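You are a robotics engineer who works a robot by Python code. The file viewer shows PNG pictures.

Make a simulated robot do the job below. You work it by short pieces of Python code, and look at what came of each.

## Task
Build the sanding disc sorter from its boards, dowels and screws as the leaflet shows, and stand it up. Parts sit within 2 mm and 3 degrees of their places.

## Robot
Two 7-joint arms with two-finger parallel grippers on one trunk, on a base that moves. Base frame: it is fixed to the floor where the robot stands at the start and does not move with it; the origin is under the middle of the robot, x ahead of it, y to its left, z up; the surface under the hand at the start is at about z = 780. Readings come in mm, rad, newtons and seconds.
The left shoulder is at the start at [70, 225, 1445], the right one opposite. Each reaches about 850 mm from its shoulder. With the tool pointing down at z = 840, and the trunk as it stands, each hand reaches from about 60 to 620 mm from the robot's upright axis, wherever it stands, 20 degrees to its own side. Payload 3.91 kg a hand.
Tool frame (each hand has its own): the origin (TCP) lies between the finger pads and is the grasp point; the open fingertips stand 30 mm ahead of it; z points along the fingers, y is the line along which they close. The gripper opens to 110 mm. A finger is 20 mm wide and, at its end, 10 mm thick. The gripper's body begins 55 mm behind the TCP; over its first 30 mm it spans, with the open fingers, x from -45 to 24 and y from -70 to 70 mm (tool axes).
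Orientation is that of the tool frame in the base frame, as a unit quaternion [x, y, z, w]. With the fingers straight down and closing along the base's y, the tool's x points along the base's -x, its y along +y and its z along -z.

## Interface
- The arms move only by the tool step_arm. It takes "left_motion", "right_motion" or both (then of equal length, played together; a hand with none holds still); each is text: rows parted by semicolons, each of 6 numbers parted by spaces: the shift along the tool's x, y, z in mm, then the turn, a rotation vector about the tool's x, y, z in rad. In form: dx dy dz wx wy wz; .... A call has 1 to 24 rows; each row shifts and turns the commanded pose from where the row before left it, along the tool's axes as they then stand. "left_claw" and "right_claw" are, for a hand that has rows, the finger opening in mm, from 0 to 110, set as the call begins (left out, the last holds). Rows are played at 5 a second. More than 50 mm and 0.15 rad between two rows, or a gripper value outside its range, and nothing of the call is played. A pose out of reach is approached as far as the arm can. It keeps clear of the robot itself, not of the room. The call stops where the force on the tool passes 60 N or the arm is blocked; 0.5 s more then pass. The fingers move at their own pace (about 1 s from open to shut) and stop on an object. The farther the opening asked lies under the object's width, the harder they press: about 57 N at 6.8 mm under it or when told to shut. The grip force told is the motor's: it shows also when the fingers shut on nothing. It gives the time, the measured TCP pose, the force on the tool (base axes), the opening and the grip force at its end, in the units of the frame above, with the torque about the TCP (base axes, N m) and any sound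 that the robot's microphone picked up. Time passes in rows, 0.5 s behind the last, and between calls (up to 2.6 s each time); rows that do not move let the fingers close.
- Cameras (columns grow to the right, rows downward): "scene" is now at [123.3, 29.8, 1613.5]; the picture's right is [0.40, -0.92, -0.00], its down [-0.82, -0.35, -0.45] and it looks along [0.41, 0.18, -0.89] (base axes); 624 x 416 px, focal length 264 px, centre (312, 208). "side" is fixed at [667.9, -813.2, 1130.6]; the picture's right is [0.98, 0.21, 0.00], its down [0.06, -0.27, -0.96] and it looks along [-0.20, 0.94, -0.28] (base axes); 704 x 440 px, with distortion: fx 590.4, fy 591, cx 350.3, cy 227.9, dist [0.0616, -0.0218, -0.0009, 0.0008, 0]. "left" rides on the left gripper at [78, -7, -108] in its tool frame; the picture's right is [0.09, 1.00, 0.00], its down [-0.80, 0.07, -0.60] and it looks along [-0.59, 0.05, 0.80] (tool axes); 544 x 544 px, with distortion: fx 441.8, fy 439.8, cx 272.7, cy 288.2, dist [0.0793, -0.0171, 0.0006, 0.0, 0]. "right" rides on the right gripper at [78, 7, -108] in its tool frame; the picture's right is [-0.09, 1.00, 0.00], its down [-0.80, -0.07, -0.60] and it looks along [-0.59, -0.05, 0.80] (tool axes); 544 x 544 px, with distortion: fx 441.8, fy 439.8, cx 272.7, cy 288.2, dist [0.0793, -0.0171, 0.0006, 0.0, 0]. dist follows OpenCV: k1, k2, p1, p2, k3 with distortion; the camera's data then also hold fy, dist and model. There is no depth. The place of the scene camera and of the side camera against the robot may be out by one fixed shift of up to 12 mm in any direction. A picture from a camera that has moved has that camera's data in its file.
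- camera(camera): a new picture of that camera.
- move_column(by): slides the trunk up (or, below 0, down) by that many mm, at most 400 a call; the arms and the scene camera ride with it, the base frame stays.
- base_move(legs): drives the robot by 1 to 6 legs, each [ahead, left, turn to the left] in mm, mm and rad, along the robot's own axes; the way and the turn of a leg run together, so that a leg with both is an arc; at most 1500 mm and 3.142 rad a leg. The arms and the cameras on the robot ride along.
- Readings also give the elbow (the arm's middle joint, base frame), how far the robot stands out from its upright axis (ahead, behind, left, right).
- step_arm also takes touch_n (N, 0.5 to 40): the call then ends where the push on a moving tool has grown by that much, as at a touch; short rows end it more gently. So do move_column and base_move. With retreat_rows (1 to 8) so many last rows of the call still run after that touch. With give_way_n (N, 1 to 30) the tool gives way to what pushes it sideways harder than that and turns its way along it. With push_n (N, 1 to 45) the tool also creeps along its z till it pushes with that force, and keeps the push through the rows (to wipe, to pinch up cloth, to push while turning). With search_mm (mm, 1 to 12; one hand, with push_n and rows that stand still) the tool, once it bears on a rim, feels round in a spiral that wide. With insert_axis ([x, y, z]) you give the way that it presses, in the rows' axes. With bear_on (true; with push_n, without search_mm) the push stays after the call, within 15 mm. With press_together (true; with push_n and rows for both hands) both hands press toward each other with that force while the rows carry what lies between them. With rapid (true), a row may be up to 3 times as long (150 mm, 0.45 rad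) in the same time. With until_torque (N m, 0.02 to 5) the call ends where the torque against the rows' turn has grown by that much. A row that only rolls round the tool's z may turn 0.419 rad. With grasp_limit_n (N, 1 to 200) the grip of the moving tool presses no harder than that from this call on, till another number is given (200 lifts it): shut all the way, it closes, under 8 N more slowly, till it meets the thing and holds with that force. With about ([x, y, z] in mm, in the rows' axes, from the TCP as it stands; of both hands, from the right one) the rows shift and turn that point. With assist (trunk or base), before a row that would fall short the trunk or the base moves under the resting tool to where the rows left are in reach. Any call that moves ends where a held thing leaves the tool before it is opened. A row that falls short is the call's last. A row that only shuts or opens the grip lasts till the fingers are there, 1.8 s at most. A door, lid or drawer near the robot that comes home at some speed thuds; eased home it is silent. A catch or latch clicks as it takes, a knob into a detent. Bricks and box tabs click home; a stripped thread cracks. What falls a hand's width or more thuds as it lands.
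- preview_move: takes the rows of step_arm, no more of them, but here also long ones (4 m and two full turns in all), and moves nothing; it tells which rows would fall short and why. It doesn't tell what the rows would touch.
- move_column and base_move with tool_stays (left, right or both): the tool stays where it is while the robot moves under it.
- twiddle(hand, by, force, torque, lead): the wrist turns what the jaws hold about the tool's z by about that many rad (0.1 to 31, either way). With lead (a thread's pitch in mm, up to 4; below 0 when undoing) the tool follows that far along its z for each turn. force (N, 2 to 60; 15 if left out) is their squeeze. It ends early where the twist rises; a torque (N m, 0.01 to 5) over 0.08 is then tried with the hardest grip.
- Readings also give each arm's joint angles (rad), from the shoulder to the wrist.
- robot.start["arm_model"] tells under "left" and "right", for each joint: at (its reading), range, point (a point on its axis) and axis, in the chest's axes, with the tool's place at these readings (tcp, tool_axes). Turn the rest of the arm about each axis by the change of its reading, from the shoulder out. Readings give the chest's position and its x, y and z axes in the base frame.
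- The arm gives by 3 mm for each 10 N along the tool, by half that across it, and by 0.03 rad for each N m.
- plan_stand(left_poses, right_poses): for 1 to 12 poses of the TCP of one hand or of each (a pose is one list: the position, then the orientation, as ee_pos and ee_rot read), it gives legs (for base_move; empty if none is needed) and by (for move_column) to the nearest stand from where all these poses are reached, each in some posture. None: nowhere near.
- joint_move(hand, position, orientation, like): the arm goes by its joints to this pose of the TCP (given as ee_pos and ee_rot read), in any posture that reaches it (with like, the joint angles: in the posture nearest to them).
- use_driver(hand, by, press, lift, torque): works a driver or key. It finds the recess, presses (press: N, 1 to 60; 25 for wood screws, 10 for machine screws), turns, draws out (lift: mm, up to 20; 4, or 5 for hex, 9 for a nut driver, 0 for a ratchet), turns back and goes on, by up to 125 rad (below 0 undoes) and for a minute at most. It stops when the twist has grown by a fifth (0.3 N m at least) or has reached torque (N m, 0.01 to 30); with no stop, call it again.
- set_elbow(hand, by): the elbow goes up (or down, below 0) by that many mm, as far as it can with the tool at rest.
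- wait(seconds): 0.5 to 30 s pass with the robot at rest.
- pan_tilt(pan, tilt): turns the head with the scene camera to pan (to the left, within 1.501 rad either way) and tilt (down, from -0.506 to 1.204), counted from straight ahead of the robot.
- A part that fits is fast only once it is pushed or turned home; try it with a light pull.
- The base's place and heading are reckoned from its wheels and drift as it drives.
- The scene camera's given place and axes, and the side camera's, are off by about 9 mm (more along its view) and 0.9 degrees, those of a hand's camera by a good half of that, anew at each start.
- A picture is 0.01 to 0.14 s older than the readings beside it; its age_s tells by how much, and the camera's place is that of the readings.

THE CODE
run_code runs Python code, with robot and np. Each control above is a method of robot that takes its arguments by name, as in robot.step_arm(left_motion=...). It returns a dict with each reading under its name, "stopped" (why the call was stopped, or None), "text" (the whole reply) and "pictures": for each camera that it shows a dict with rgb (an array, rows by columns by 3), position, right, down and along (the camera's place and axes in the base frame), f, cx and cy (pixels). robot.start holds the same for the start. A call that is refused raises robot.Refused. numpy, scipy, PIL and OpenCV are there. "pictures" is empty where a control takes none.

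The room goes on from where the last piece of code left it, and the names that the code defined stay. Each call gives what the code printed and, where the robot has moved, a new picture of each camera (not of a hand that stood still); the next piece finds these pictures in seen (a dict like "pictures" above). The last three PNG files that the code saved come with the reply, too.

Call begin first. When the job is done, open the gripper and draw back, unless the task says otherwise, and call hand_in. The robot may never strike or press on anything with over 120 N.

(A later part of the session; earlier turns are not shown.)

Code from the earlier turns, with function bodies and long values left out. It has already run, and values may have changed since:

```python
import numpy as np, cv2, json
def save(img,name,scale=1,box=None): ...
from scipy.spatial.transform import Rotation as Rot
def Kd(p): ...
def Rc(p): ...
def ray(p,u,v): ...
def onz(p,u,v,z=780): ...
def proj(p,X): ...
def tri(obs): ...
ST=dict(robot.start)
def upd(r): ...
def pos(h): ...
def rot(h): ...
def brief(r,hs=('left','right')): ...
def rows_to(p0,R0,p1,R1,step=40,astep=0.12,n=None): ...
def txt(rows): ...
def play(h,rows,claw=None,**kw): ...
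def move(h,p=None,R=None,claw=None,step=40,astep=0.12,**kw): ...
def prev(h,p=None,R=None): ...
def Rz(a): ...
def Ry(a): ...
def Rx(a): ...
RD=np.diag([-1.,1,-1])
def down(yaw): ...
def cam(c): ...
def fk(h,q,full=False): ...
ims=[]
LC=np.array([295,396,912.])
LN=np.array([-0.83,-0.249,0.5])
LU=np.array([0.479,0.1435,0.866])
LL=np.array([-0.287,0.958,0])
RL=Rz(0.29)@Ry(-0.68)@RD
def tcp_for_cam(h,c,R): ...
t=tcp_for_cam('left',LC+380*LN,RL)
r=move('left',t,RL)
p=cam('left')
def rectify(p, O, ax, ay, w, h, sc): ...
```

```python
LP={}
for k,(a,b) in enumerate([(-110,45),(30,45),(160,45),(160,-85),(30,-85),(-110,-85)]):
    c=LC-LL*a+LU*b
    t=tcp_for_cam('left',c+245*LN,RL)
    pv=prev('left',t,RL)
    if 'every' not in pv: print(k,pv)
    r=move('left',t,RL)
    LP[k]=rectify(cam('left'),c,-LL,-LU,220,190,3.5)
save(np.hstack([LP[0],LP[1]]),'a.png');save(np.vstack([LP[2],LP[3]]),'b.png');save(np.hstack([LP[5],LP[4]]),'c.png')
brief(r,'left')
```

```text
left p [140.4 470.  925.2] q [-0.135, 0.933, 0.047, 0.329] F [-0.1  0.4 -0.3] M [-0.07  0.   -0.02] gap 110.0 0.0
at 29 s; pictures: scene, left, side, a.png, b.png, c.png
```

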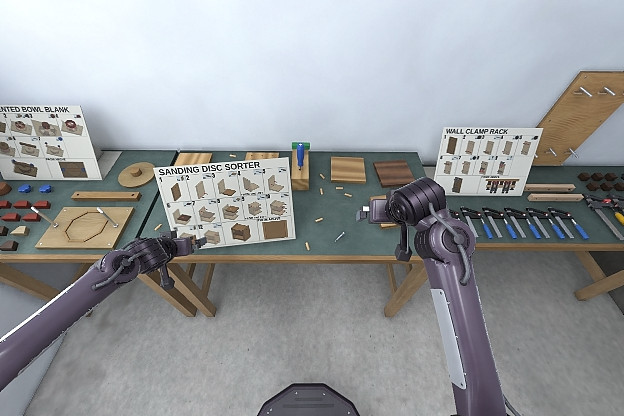

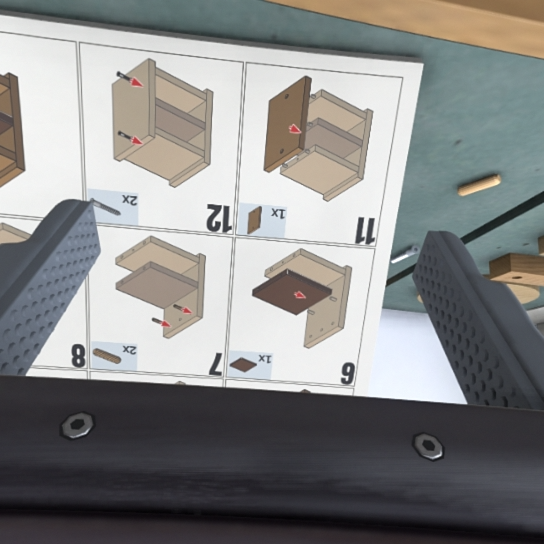

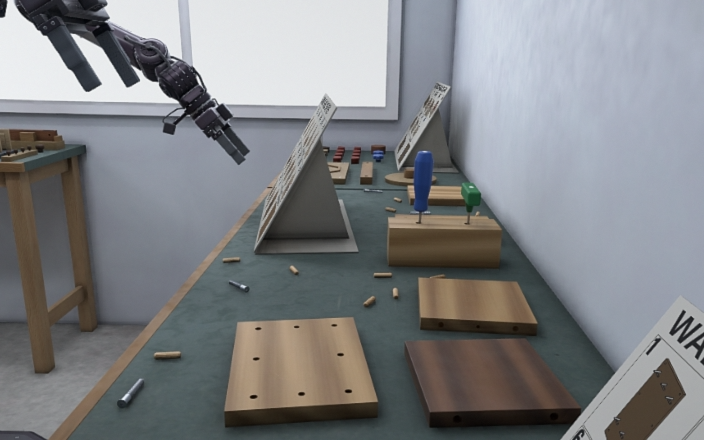

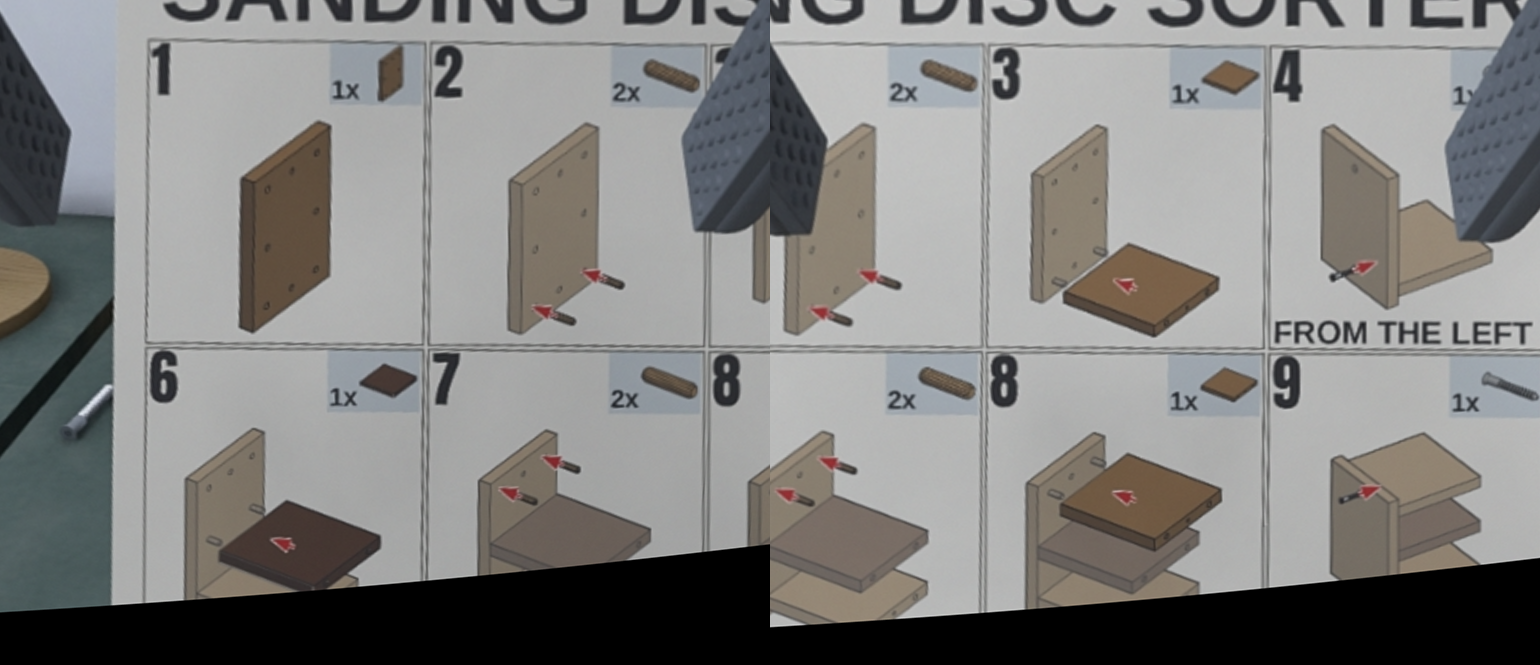

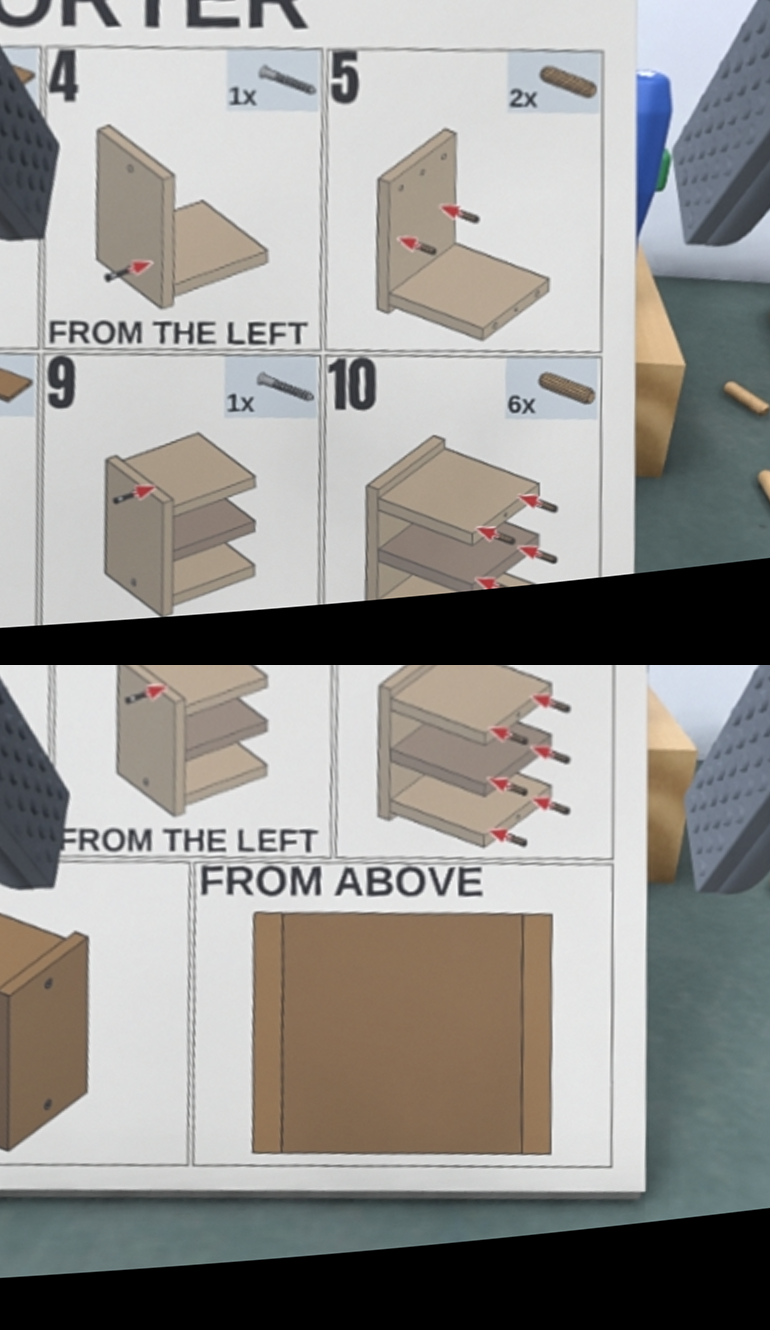

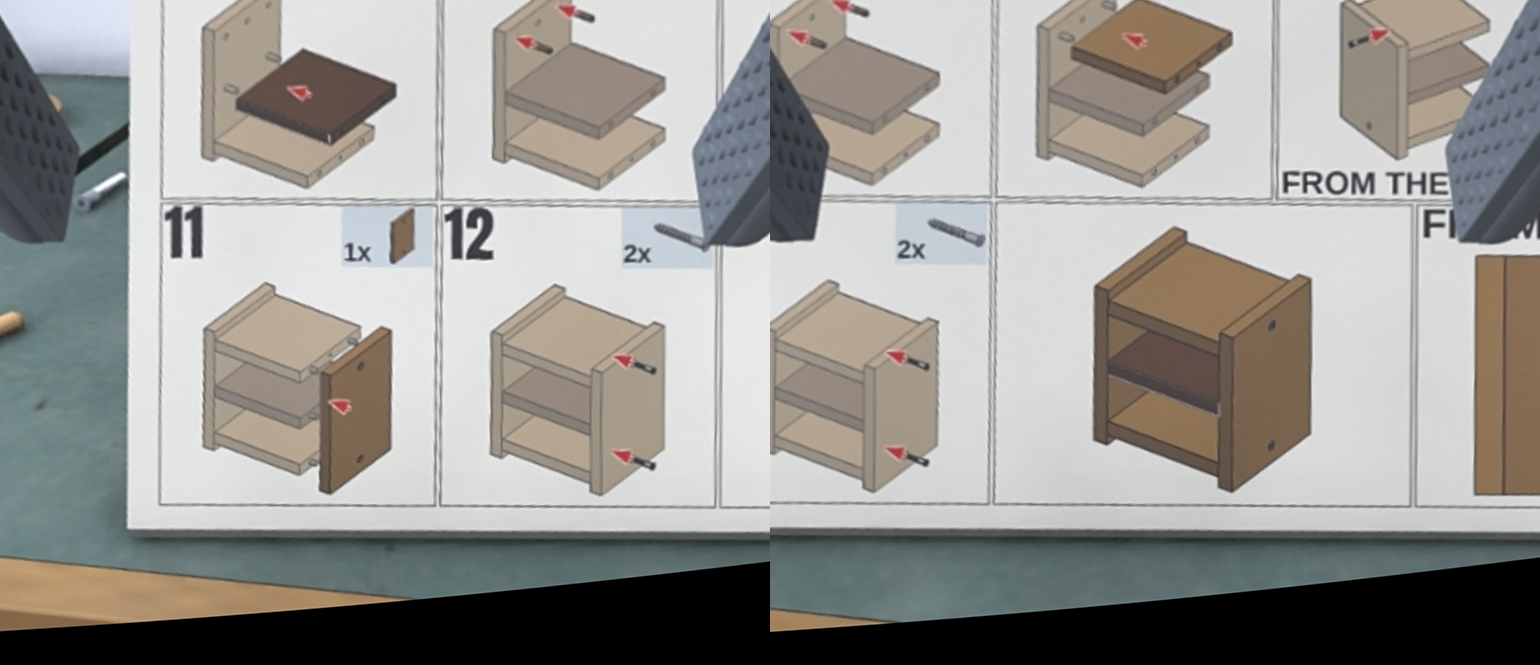

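```python
import time
TH=0.165; RT=Rz(TH)
def B(a,b=None,c=None):
    v=np.array(a,float) if b is None else np.array([a,b,c],float)
    return v@RT.T
def T(p): return np.array(p,float)@RT
def dn(yaw=0,pitch=0): return Rz(TH+yaw)@Ry(-pitch)@RD
r=move('left',[170,310,1170],dn(0,0.7));brief(r,'left')
r=upd(robot.base_move(legs=[[0,100,0],[330,0,0]]));print(r['text'])
r=upd(robot.pan_tilt(pan=0,tilt=1.1))
```

```text
left p [ 170.2  309.4 1169.4] q [-0.08, 0.935, 0.031, 0.344] F [0.  0.6 0.1] M [0.02 0.   0.01] gap 110.0 0.0
t: 34.5
left_ee_pos: [475.8, 463.2, 1169.9]
left_ee_rot: [-0.08, 0.935, 0.031, 0.343]
left_contact_force: [-0.3, -0.5, -0.2]
left_moment: [0.0, -0.04, 0.01]
left_finger_gap: 110.0
left_finger_force: 0.0
left_joint angles: [0.394, 0.604, -0.264, 1.944, -1.299, -1.101, 1.752]
left_elbow: [78.0, 566.0, 1220.5]
right_ee_pos: [503.7, 58.3, 1111.0]
right_ee_rot: [-0.08, 0.966, 0.02, 0.247]
right_contact_force: [-0.3, -0.5, -0.3]
right_moment: [0.01, 0.0, 0.0]
right_finger_gap: 109.9
right_finger_force: 0.1
right_joint angles: [0.023, 0.063, -0.073, 2.004, -0.363, -1.513, 0.459]
right_elbow: [96.5, -67.8, 1145.8]
trunk travel left (down, up): [-940.0, 0.0]
robot x, y, heading: [-41.1, 150.6, 0.165]
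stands out: [587.0, 265.0, 469.0, 293.0]
chest position: [-30.4, 156.4, 1445.1]
chest axes: [[0.9861, 0.1658, -0.0058], [-0.1658, 0.9862, -0.0005], [0.0056, 0.0015, 1.0]]
head pan, tilt: [0.002, 0.901]
at 36 s; pictures: scene, right, left, side
```

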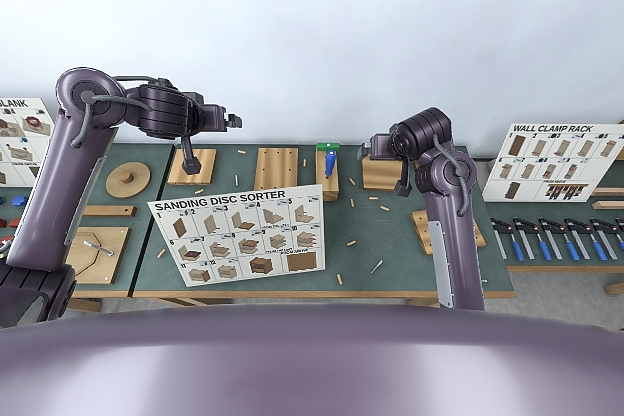

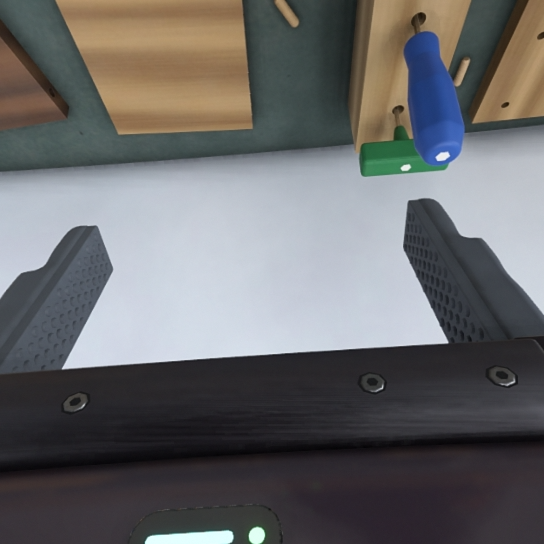

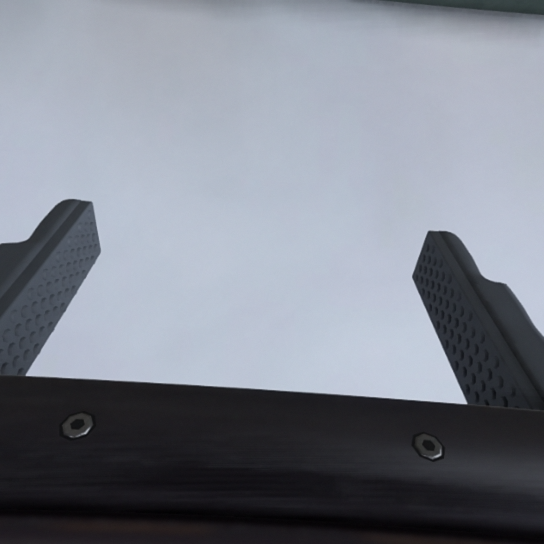

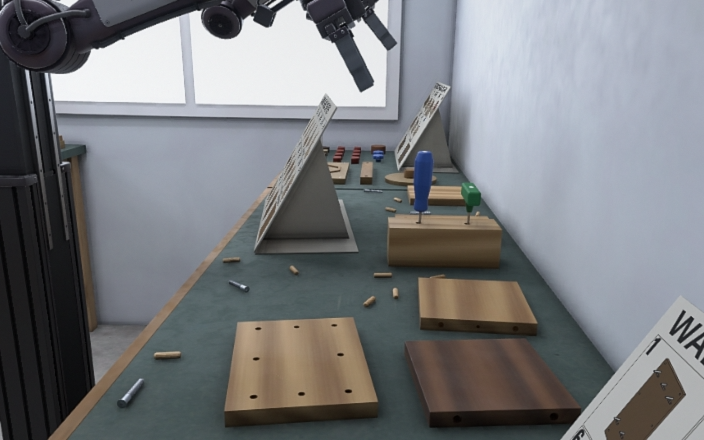

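```python
s=seen['scene'];sd=seen['side']
print('leaflet TL',T(tri([(s,147,202),(sd,326,94)])[0]),'TR',T(tri([(s,322,184),(sd,337,108)])[0]))
print('BL',T(onz(s,184,286)),'BR',T(onz(s,325,269)))
print('table',T(onz(s,134,297)),T(onz(s,515,297)),T(onz(s,475,160)),T(onz(s,175,145)))
print('robot',T([-41,150,0]))
save(rectify(s,B(520,130,780),B(0,-1,0),B(-1,0,0),1300,700,1.2),'a.png')
for yaw in (-1.57,1.57):
  for z in (1100,1140):
    print(yaw,z,prev('left',B(580,450,z),dn(yaw,0)))
```

```text
leaflet TL [ 407.58  557.86 1044.86] TR [ 461.29  133.66 1046.59]
BL [266.8  552.89 780.  ] BR [320.78 117.68 780.  ]
table [233.9  696.84 780.  ] [ 237.68 -455.72  780.  ] [ 749.31 -475.56  780.  ] [819.47 711.9  780.  ]
robot [-15.81 154.7    0.  ]
-1.57 1100 every row is in reach
-1.57 1140 every row is in reach
1.57 1100 every row is in reach
1.57 1140 every row is in reach
at 36 s; pictures: scene, side, a.png
```

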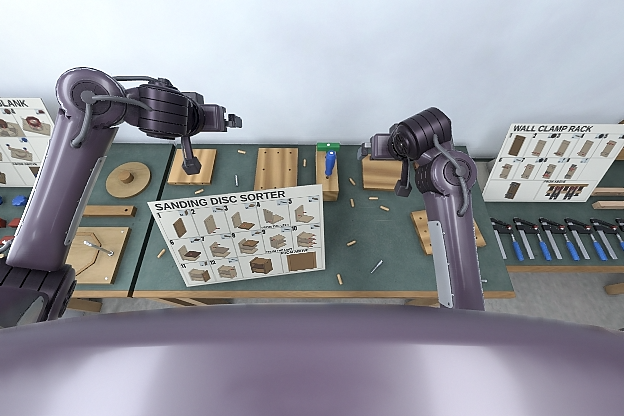

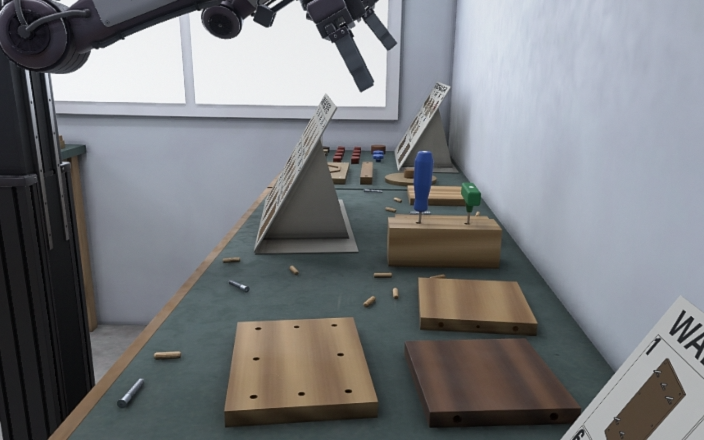

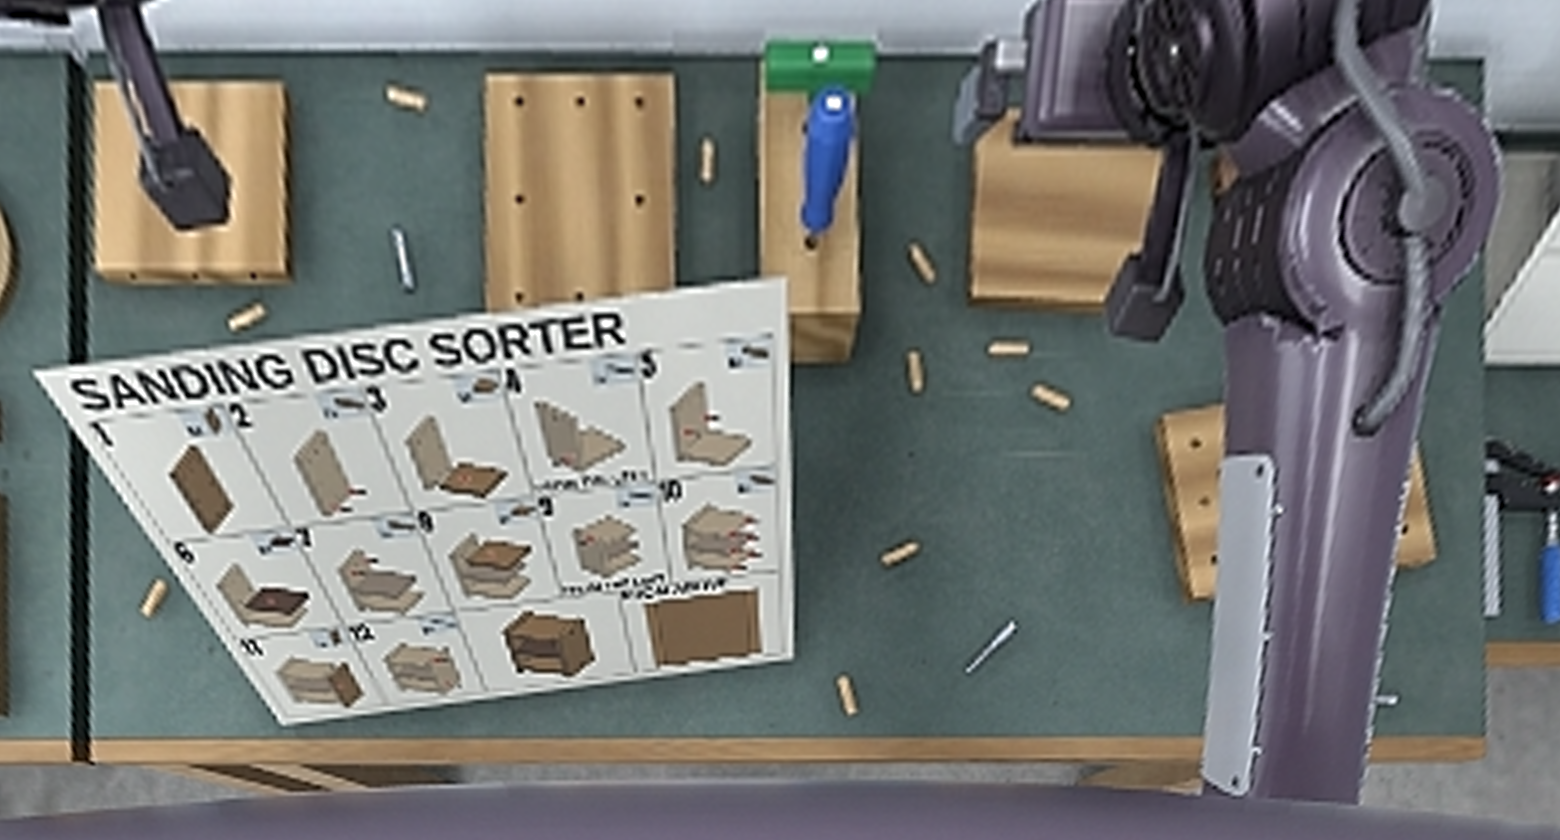

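```python
def topview(p,c,w,h,sc,z=780):
    return rectify(p,B(c[0],c[1],z),B(0,-1,0),B(-1,0,0),w,h,sc)
r=move('left',B(580,470,1130),dn(1.57,0));brief(r,'left');print(r['left_joint angles'],T(r['left_elbow']))
p=cam('left'); V1=p
save(topview(p,(580,550),400,520,2.5),'a.png')
```

```text
left p [ 493.4  559.  1128.7] q [0.765, -0.644, 0.002, 0.001] F [-0.1  0.2  0.8] M [-0.01  0.   -0.03] gap 110.0 0.2
[0.586, 0.072, 0.185, 1.361, -0.103, -1.946, 1.478] [ 239.85  407.24 1207.2 ]
at 40 s; pictures: scene, left, side, a.png
```

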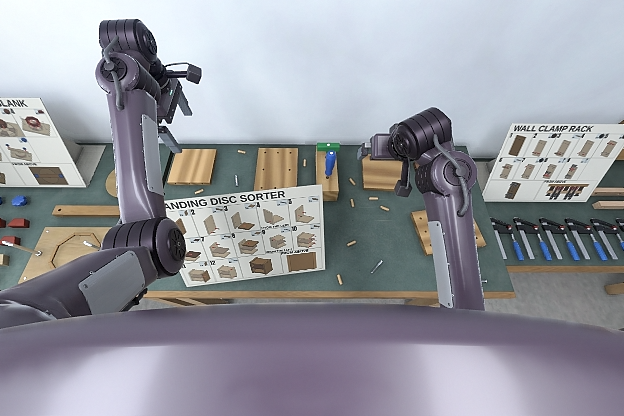

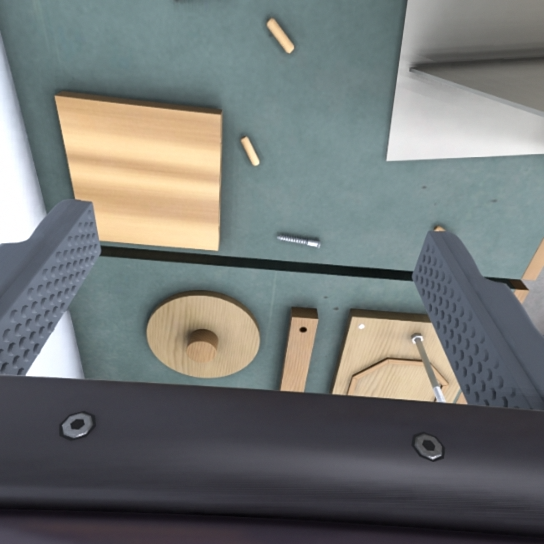

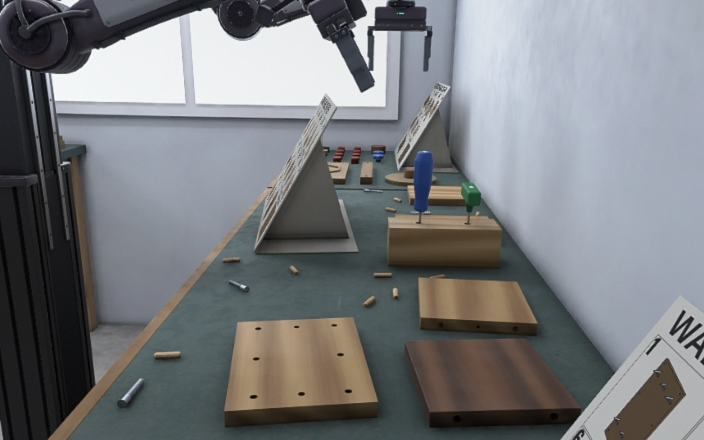

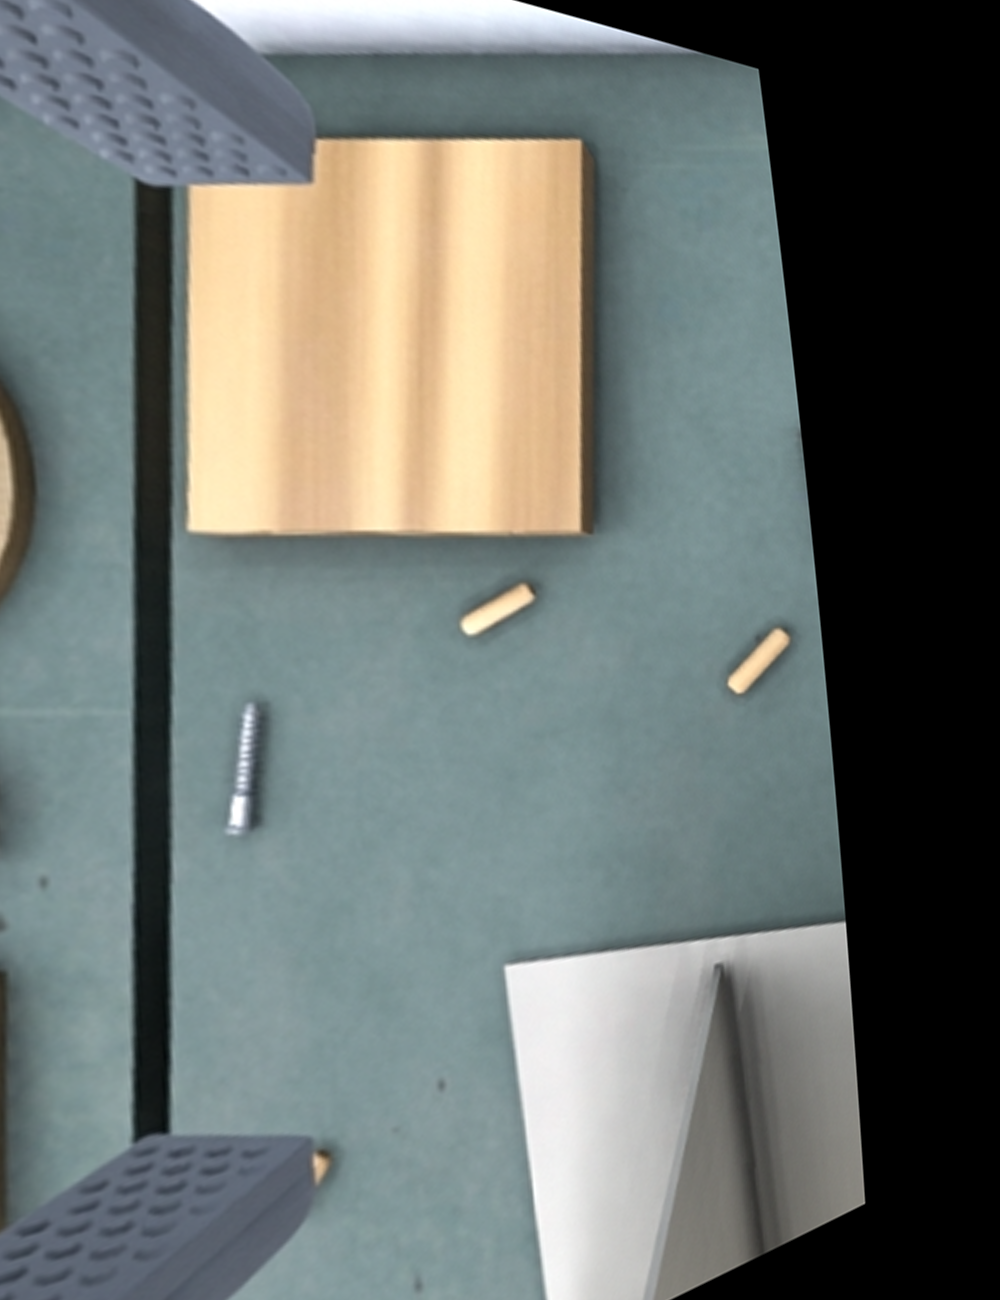

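```python
r=move('left',B(520,380,1130),dn(1.57,0));brief(r,'left')
r=upd(robot.base_move(legs=[[0,-310,0]]));print(r['robot x, y, heading'],T(list(r['robot x, y, heading'][:2])+[0]))
print(prev('right',B(450,-320,940),dn(0,0)))
r=move('right',B(450,-320,940),dn(0,0));brief(r,'right');print(r['right_joint angles'])
p=cam('right')
save(topview(p,(440,-320),320,260,4,798),'a.png')
```

```text
left p [ 464.6  492.4 1128.9] q [0.761, -0.649, 0.003, -0.001] F [0.9 0.2 0.1] M [-0.01  0.02  0.  ] gap 110.0 0.1
[11.1, -153.4, 0.166] [ -14.25 -153.14    0.  ]
every row is in reach
right p [ 495.5 -237.8  942.1] q [-0.083, 0.997, -0.002, 0.0] F [-0.6  0.8 -0.1] M [ 0.01 -0.02  0.01] gap 109.9 0.1
[0.056, -0.007, -0.086, 1.532, -0.332, -1.588, 0.417]
at 45 s; pictures: scene, right, left, side, a.png
```

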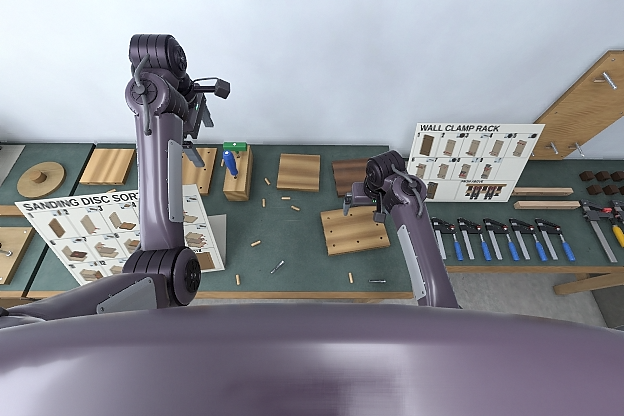

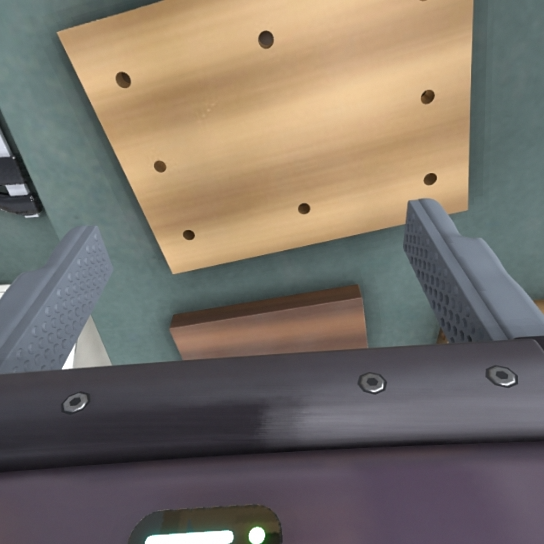

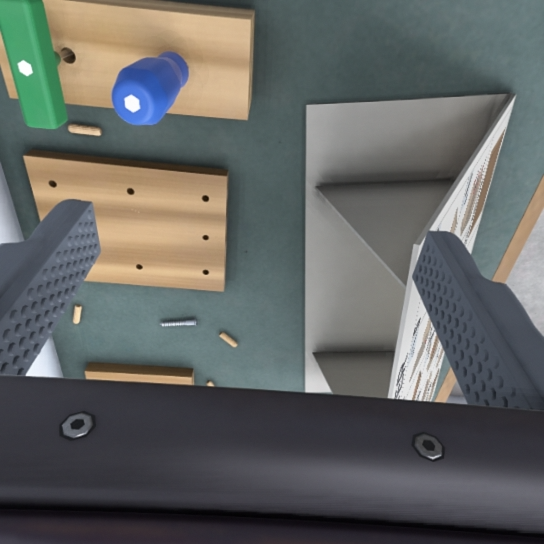

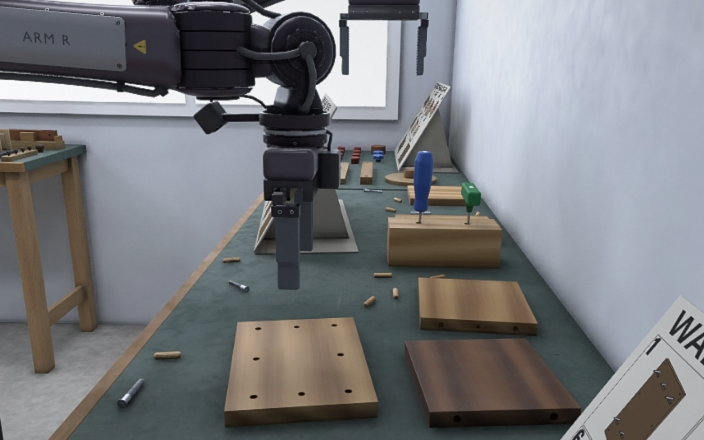

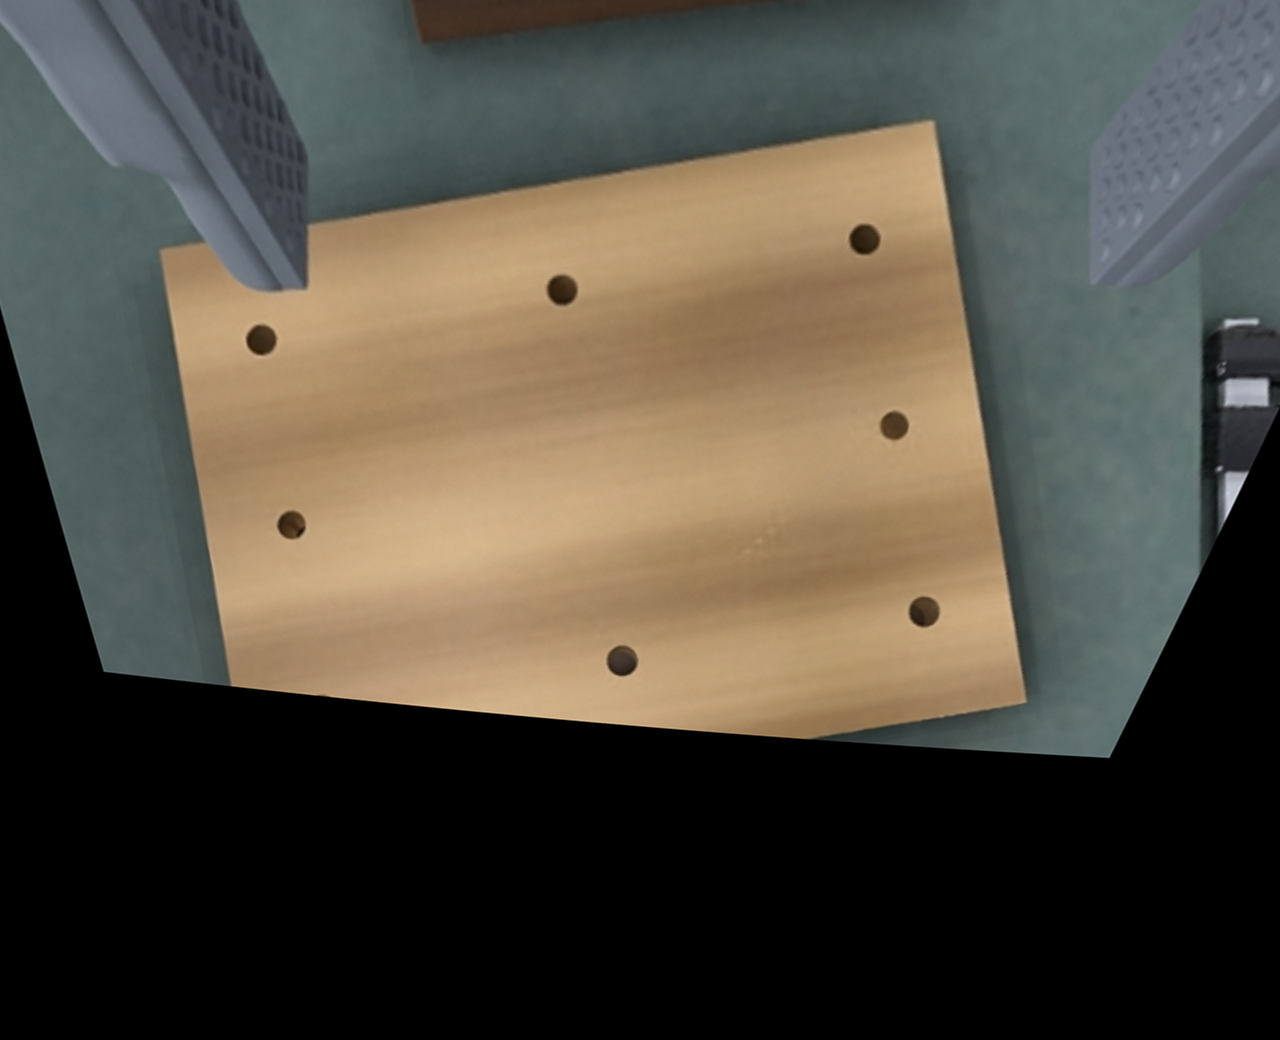

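```python
def goto(h,p,R,claw=None,tol=0.6,step=40,astep=0.12,tries=2,**kw):
    r=move(h,p,R,claw,step,astep,**kw)
    for i in range(tries):
        if r['stopped'] or 'out of reach' in r['text']: break
        e=np.linalg.norm(pos(h)-p); ea=np.linalg.norm(Rot.from_matrix(rot(h).T@R).as_rotvec())
        if e<tol and ea<0.004: break
        r=move(h,p,R,None)
    if r['stopped']: print('STOPPED',r['stopped'])
    for l in r['text'].split('\n'):
        if 'out of reach' in l or 'sound' in l or 'heard' in l: print(l)
    return r
def lookpose(h,X,R,dist,ang=0.33):
    d=R@np.array([-np.sin(ang),0,np.cos(ang)])
    return tcp_for_cam(h,np.array(X)-d*dist,R)
def px2T(u,v,c=(440,-320),w=320,hh=260,sc=4): return np.array([c[0]+hh/2-v/sc,c[1]+w/2-u/sc])
HA=np.array([np.r_[px2T(*x),798] for x in [(261,340),(291,525),(321,711),(562,290),(622,661),(864,239),(894,425),(924,611)]])
print(HA)
AC=B(HA.mean(0))
VR=[]
for yaw,pit,rol,dist in [(0,0,0,330),(0.8,0,0,330),(1.5,0,0,330),(1.5,-0.3,0,300),(0.7,0.3,0,300),(0,0.4,0,300),(0,0,0.35,300),(0,0,-0.35,300),(-0.8,0,0,330),(-1.5,0,0,330),(-1.5,-0.3,0,300),(0,0,0,250)]:
    R=Rz(TH+yaw)@Rx(rol)@Ry(-pit)@RD
    t=lookpose('right',AC,R,dist)
    pv=prev('right',t,R)
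    if 'every' not in pv: print('skip',yaw,pit,rol,pv[:120]);continue
    r=goto('right',t,R)
    p=cam('right');VR.append((p,pos('right'),rot('right')));print(yaw,pit,rol,T(pos('right')),pos('right')-t)
save(np.vstack([np.hstack([cv2.resize(VR[min(i*4+j,len(VR)-1)][0]['rgb'],(272,272)) for j in range(4)]) for i in range(3)]),'a.png')
```

```text
[[ 485.   -225.25  798.  ]
 [ 438.75 -232.75  798.  ]
 [ 392.25 -240.25  798.  ]
 [ 497.5  -300.5   798.  ]
 [ 404.75 -315.5   798.  ]
 [ 510.25 -376.    798.  ]
 [ 463.75 -383.5   798.  ]
 [ 417.25 -391.    798.  ]]
0 0 0 [ 422.52 -315.48 1002.  ] [ 0.33 -0.34 -0.19]
skip 0.8 0 0 right hand would fall short: row 1, 2, 3, 4, 5, 6, 7 (row 1: the arm would meet the robot's body; short by 3.0 mm and 0.
skip 1.5 0 0 right hand would fall short: row 1, 2, 3, 4, 5, 6, 7, 8, 9, 10, 11, 12, 13 (row 1: the arm would meet the robot's body; 
skip 1.5 -0.3 0 right hand would fall short: row 1, 2, 3, 4, 5, 6, 7, 8, 9, 10, 11, 12, 13 (row 1: the arm would meet the robot's body; 
0.7 0.3 0 [ 402.47 -358.58  961.5 ] [0.51 0.25 1.22]
0 0.4 0 [ 364.5  -316.27  952.5 ] [-0.32 -1.24  0.05]
0 0 0.35 [ 431.67 -374.39  962.  ] [-0.39  0.51  1.25]
0 0 -0.35 [ 430.47 -253.14  965.6 ] [-1.69  0.98  0.05]
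skip -0.8 0 0 right hand would fall short: row 5, 6, 7, 8 (row 5: joint 5, 7 at its end (1 is at the shoulder); short by 4.0 mm and 0.
skip -1.5 0 0 right hand would fall short: row 4, 5, 6, 7, 8, 9, 10, 11, 12, 13 (row 4: joint 5, 7 at its end (1 is at the shoulder); 
skip -1.5 -0.3 0 right hand would fall short: row 7, 8, 9, 10, 11, 12, 13, 14 (row 7: joint 5, 7 at its end (1 is at the shoulder); short
0 0 0 [ 447.59 -314.69  928.1 ] [-0.64  0.3   1.59]
at 66 s; pictures: scene, right, side, a.png
```

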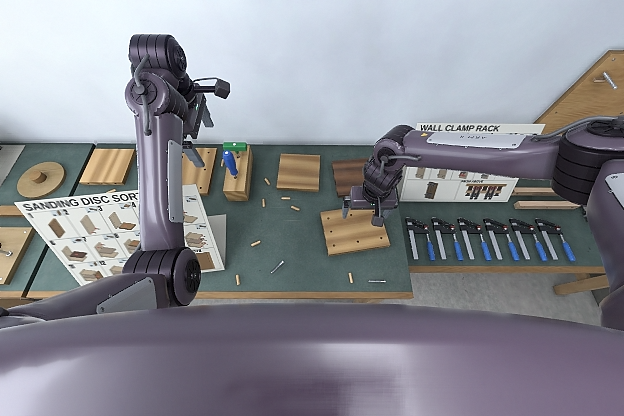

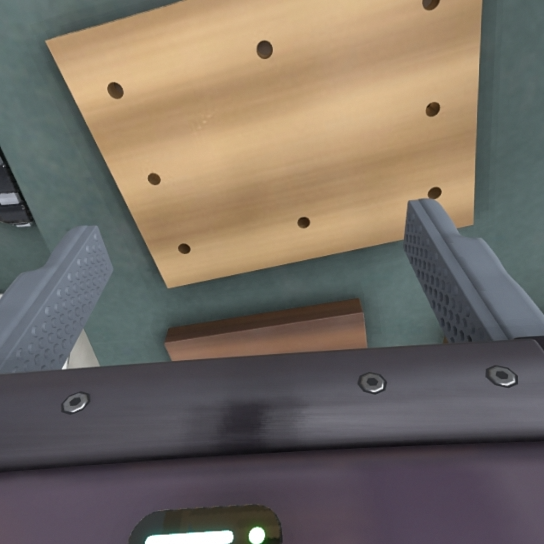

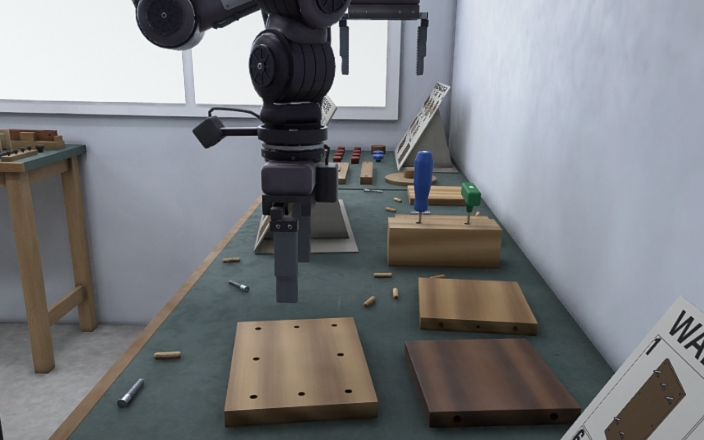

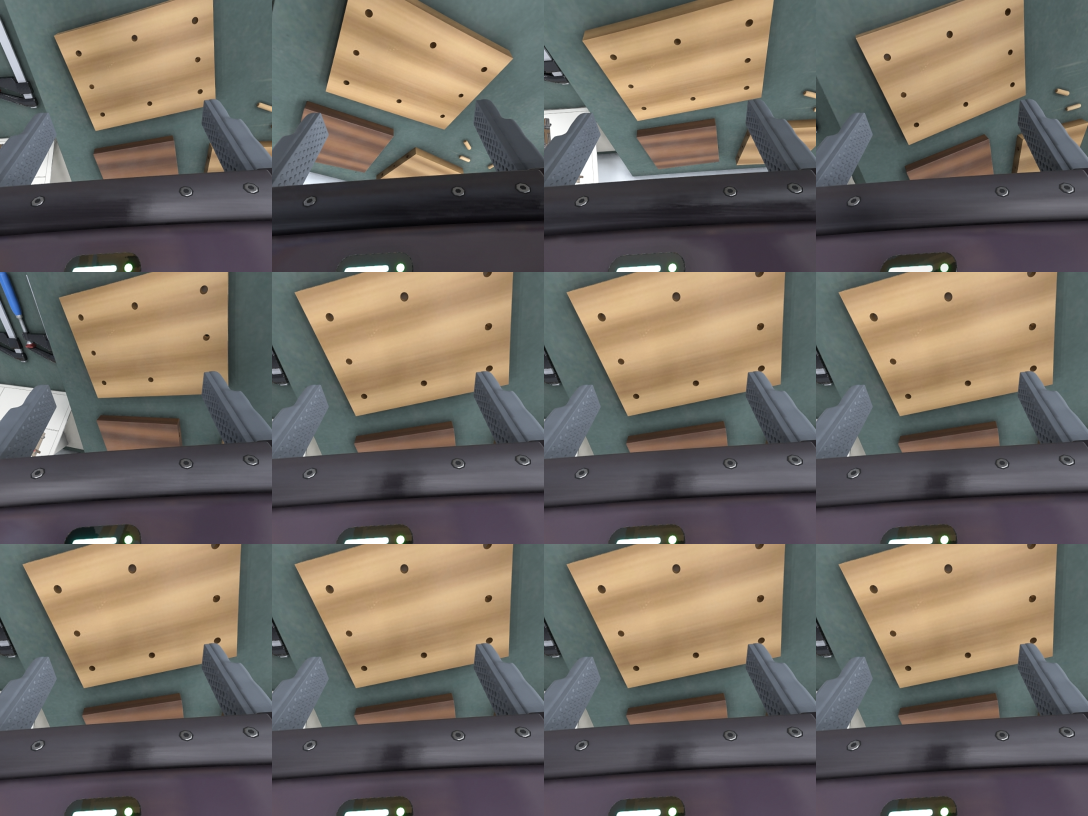

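```python
print(ST['right_joint angles'],T(ST['right_elbow']))
r=upd(robot.set_elbow(hand='right',by=-150));print(r['right_joint angles'],T(r['right_elbow']),T(pos('right')))
for row in ['0 0 0 0 0 0','0 0 0 0 0 0','1 0 0 0 0 0','1 0 0 0 0 0','1 0 0 0 0 0','-1 0 0 0 0 0','-1 0 0 0 0 0','-1 0 0 0 0 0','0 1 0 0 0 0','0 1 0 0 0 0','0 -1 0 0 0 0','0 -1 0 0 0 0','0 0 1 0 0 0','0 0 1 0 0 0','0 0 -1 0 0 0','0 0 -1 0 0 0']:
    r=upd(robot.step_arm(right_motion=row));print(row,T(pos('right')),r['right_ee_rot'],r['t'])
for i in range(3):
    r=upd(robot.wait(seconds=0.5));print(T(pos('right')),r['right_ee_rot'],r['t'])
```

```text
[1.216, 0.538, -1.909, 1.393, -1.005, -0.213, 2.414] [ 307.72 -515.44 1342.  ]
[0.468, 0.387, -0.623, 1.265, -1.412, -0.997, 1.845] [ 202.05 -473.62 1200.5 ] [ 447.85 -313.72  926.6 ]
0 0 0 0 0 0 [ 449.25 -313.24  927.5 ] [-0.085, 0.996, -0.002, 0.0] 67.9
0 0 0 0 0 0 [ 449.17 -313.13  927.7 ] [-0.085, 0.996, -0.002, 0.0] 68.2
1 0 0 0 0 0 [ 448.77 -314.89  927.5 ] [-0.085, 0.996, -0.002, 0.0] 68.7
1 0 0 0 0 0 [ 447.13 -314.41  927.7 ] [-0.085, 0.996, -0.002, 0.0] 69.2
1 0 0 0 0 0 [ 446.52 -313.8   927.6 ] [-0.085, 0.996, -0.002, 0.0] 69.7
-1 0 0 0 0 0 [ 445.86 -314.71  927.  ] [-0.085, 0.996, -0.002, 0.0] 70.4
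-1 0 0 0 0 0 [ 448.71 -314.07  927.7 ] [-0.085, 0.996, -0.002, 0.0] 70.9
-1 0 0 0 0 0 [ 448.72 -313.97  927.7 ] [-0.085, 0.996, -0.002, 0.0] 71.3
0 1 0 0 0 0 [ 448.97 -313.71  926.6 ] [-0.085, 0.996, -0.002, 0.0] 71.7
0 1 0 0 0 0 [ 448.05 -312.54  926.7 ] [-0.085, 0.996, -0.002, 0.0] 72.1
0 -1 0 0 0 0 [ 447.97 -312.42  926.6 ] [-0.085, 0.996, -0.002, 0.0] 72.4
0 -1 0 0 0 0 [ 448.21 -313.98  928.9 ] [-0.085, 0.996, -0.002, 0.0] 72.8
0 0 1 0 0 0 [ 449.55 -313.9   927.  ] [-0.085, 0.996, -0.002, 0.0] 73.2
0 0 1 0 0 0 [ 449.17 -314.35  925.  ] [-0.085, 0.996, -0.002, 0.0] 73.8
0 0 -1 0 0 0 [ 449.22 -314.05  927.5 ] [-0.085, 0.996, -0.002, 0.0] 74.3
0 0 -1 0 0 0 [ 449.04 -313.92  927.2 ] [-0.085, 0.996, -0.002, 0.0] 74.8
[ 449.04 -313.92  927.1 ] [-0.085, 0.996, -0.002, 0.0] 75.3
[ 449.04 -313.92  927.1 ] [-0.085, 0.996, -0.002, 0.0] 75.8
[ 449.04 -313.92  927.1 ] [-0.085, 0.996, -0.002, 0.0] 76.3
at 76 s; pictures: scene, side
```

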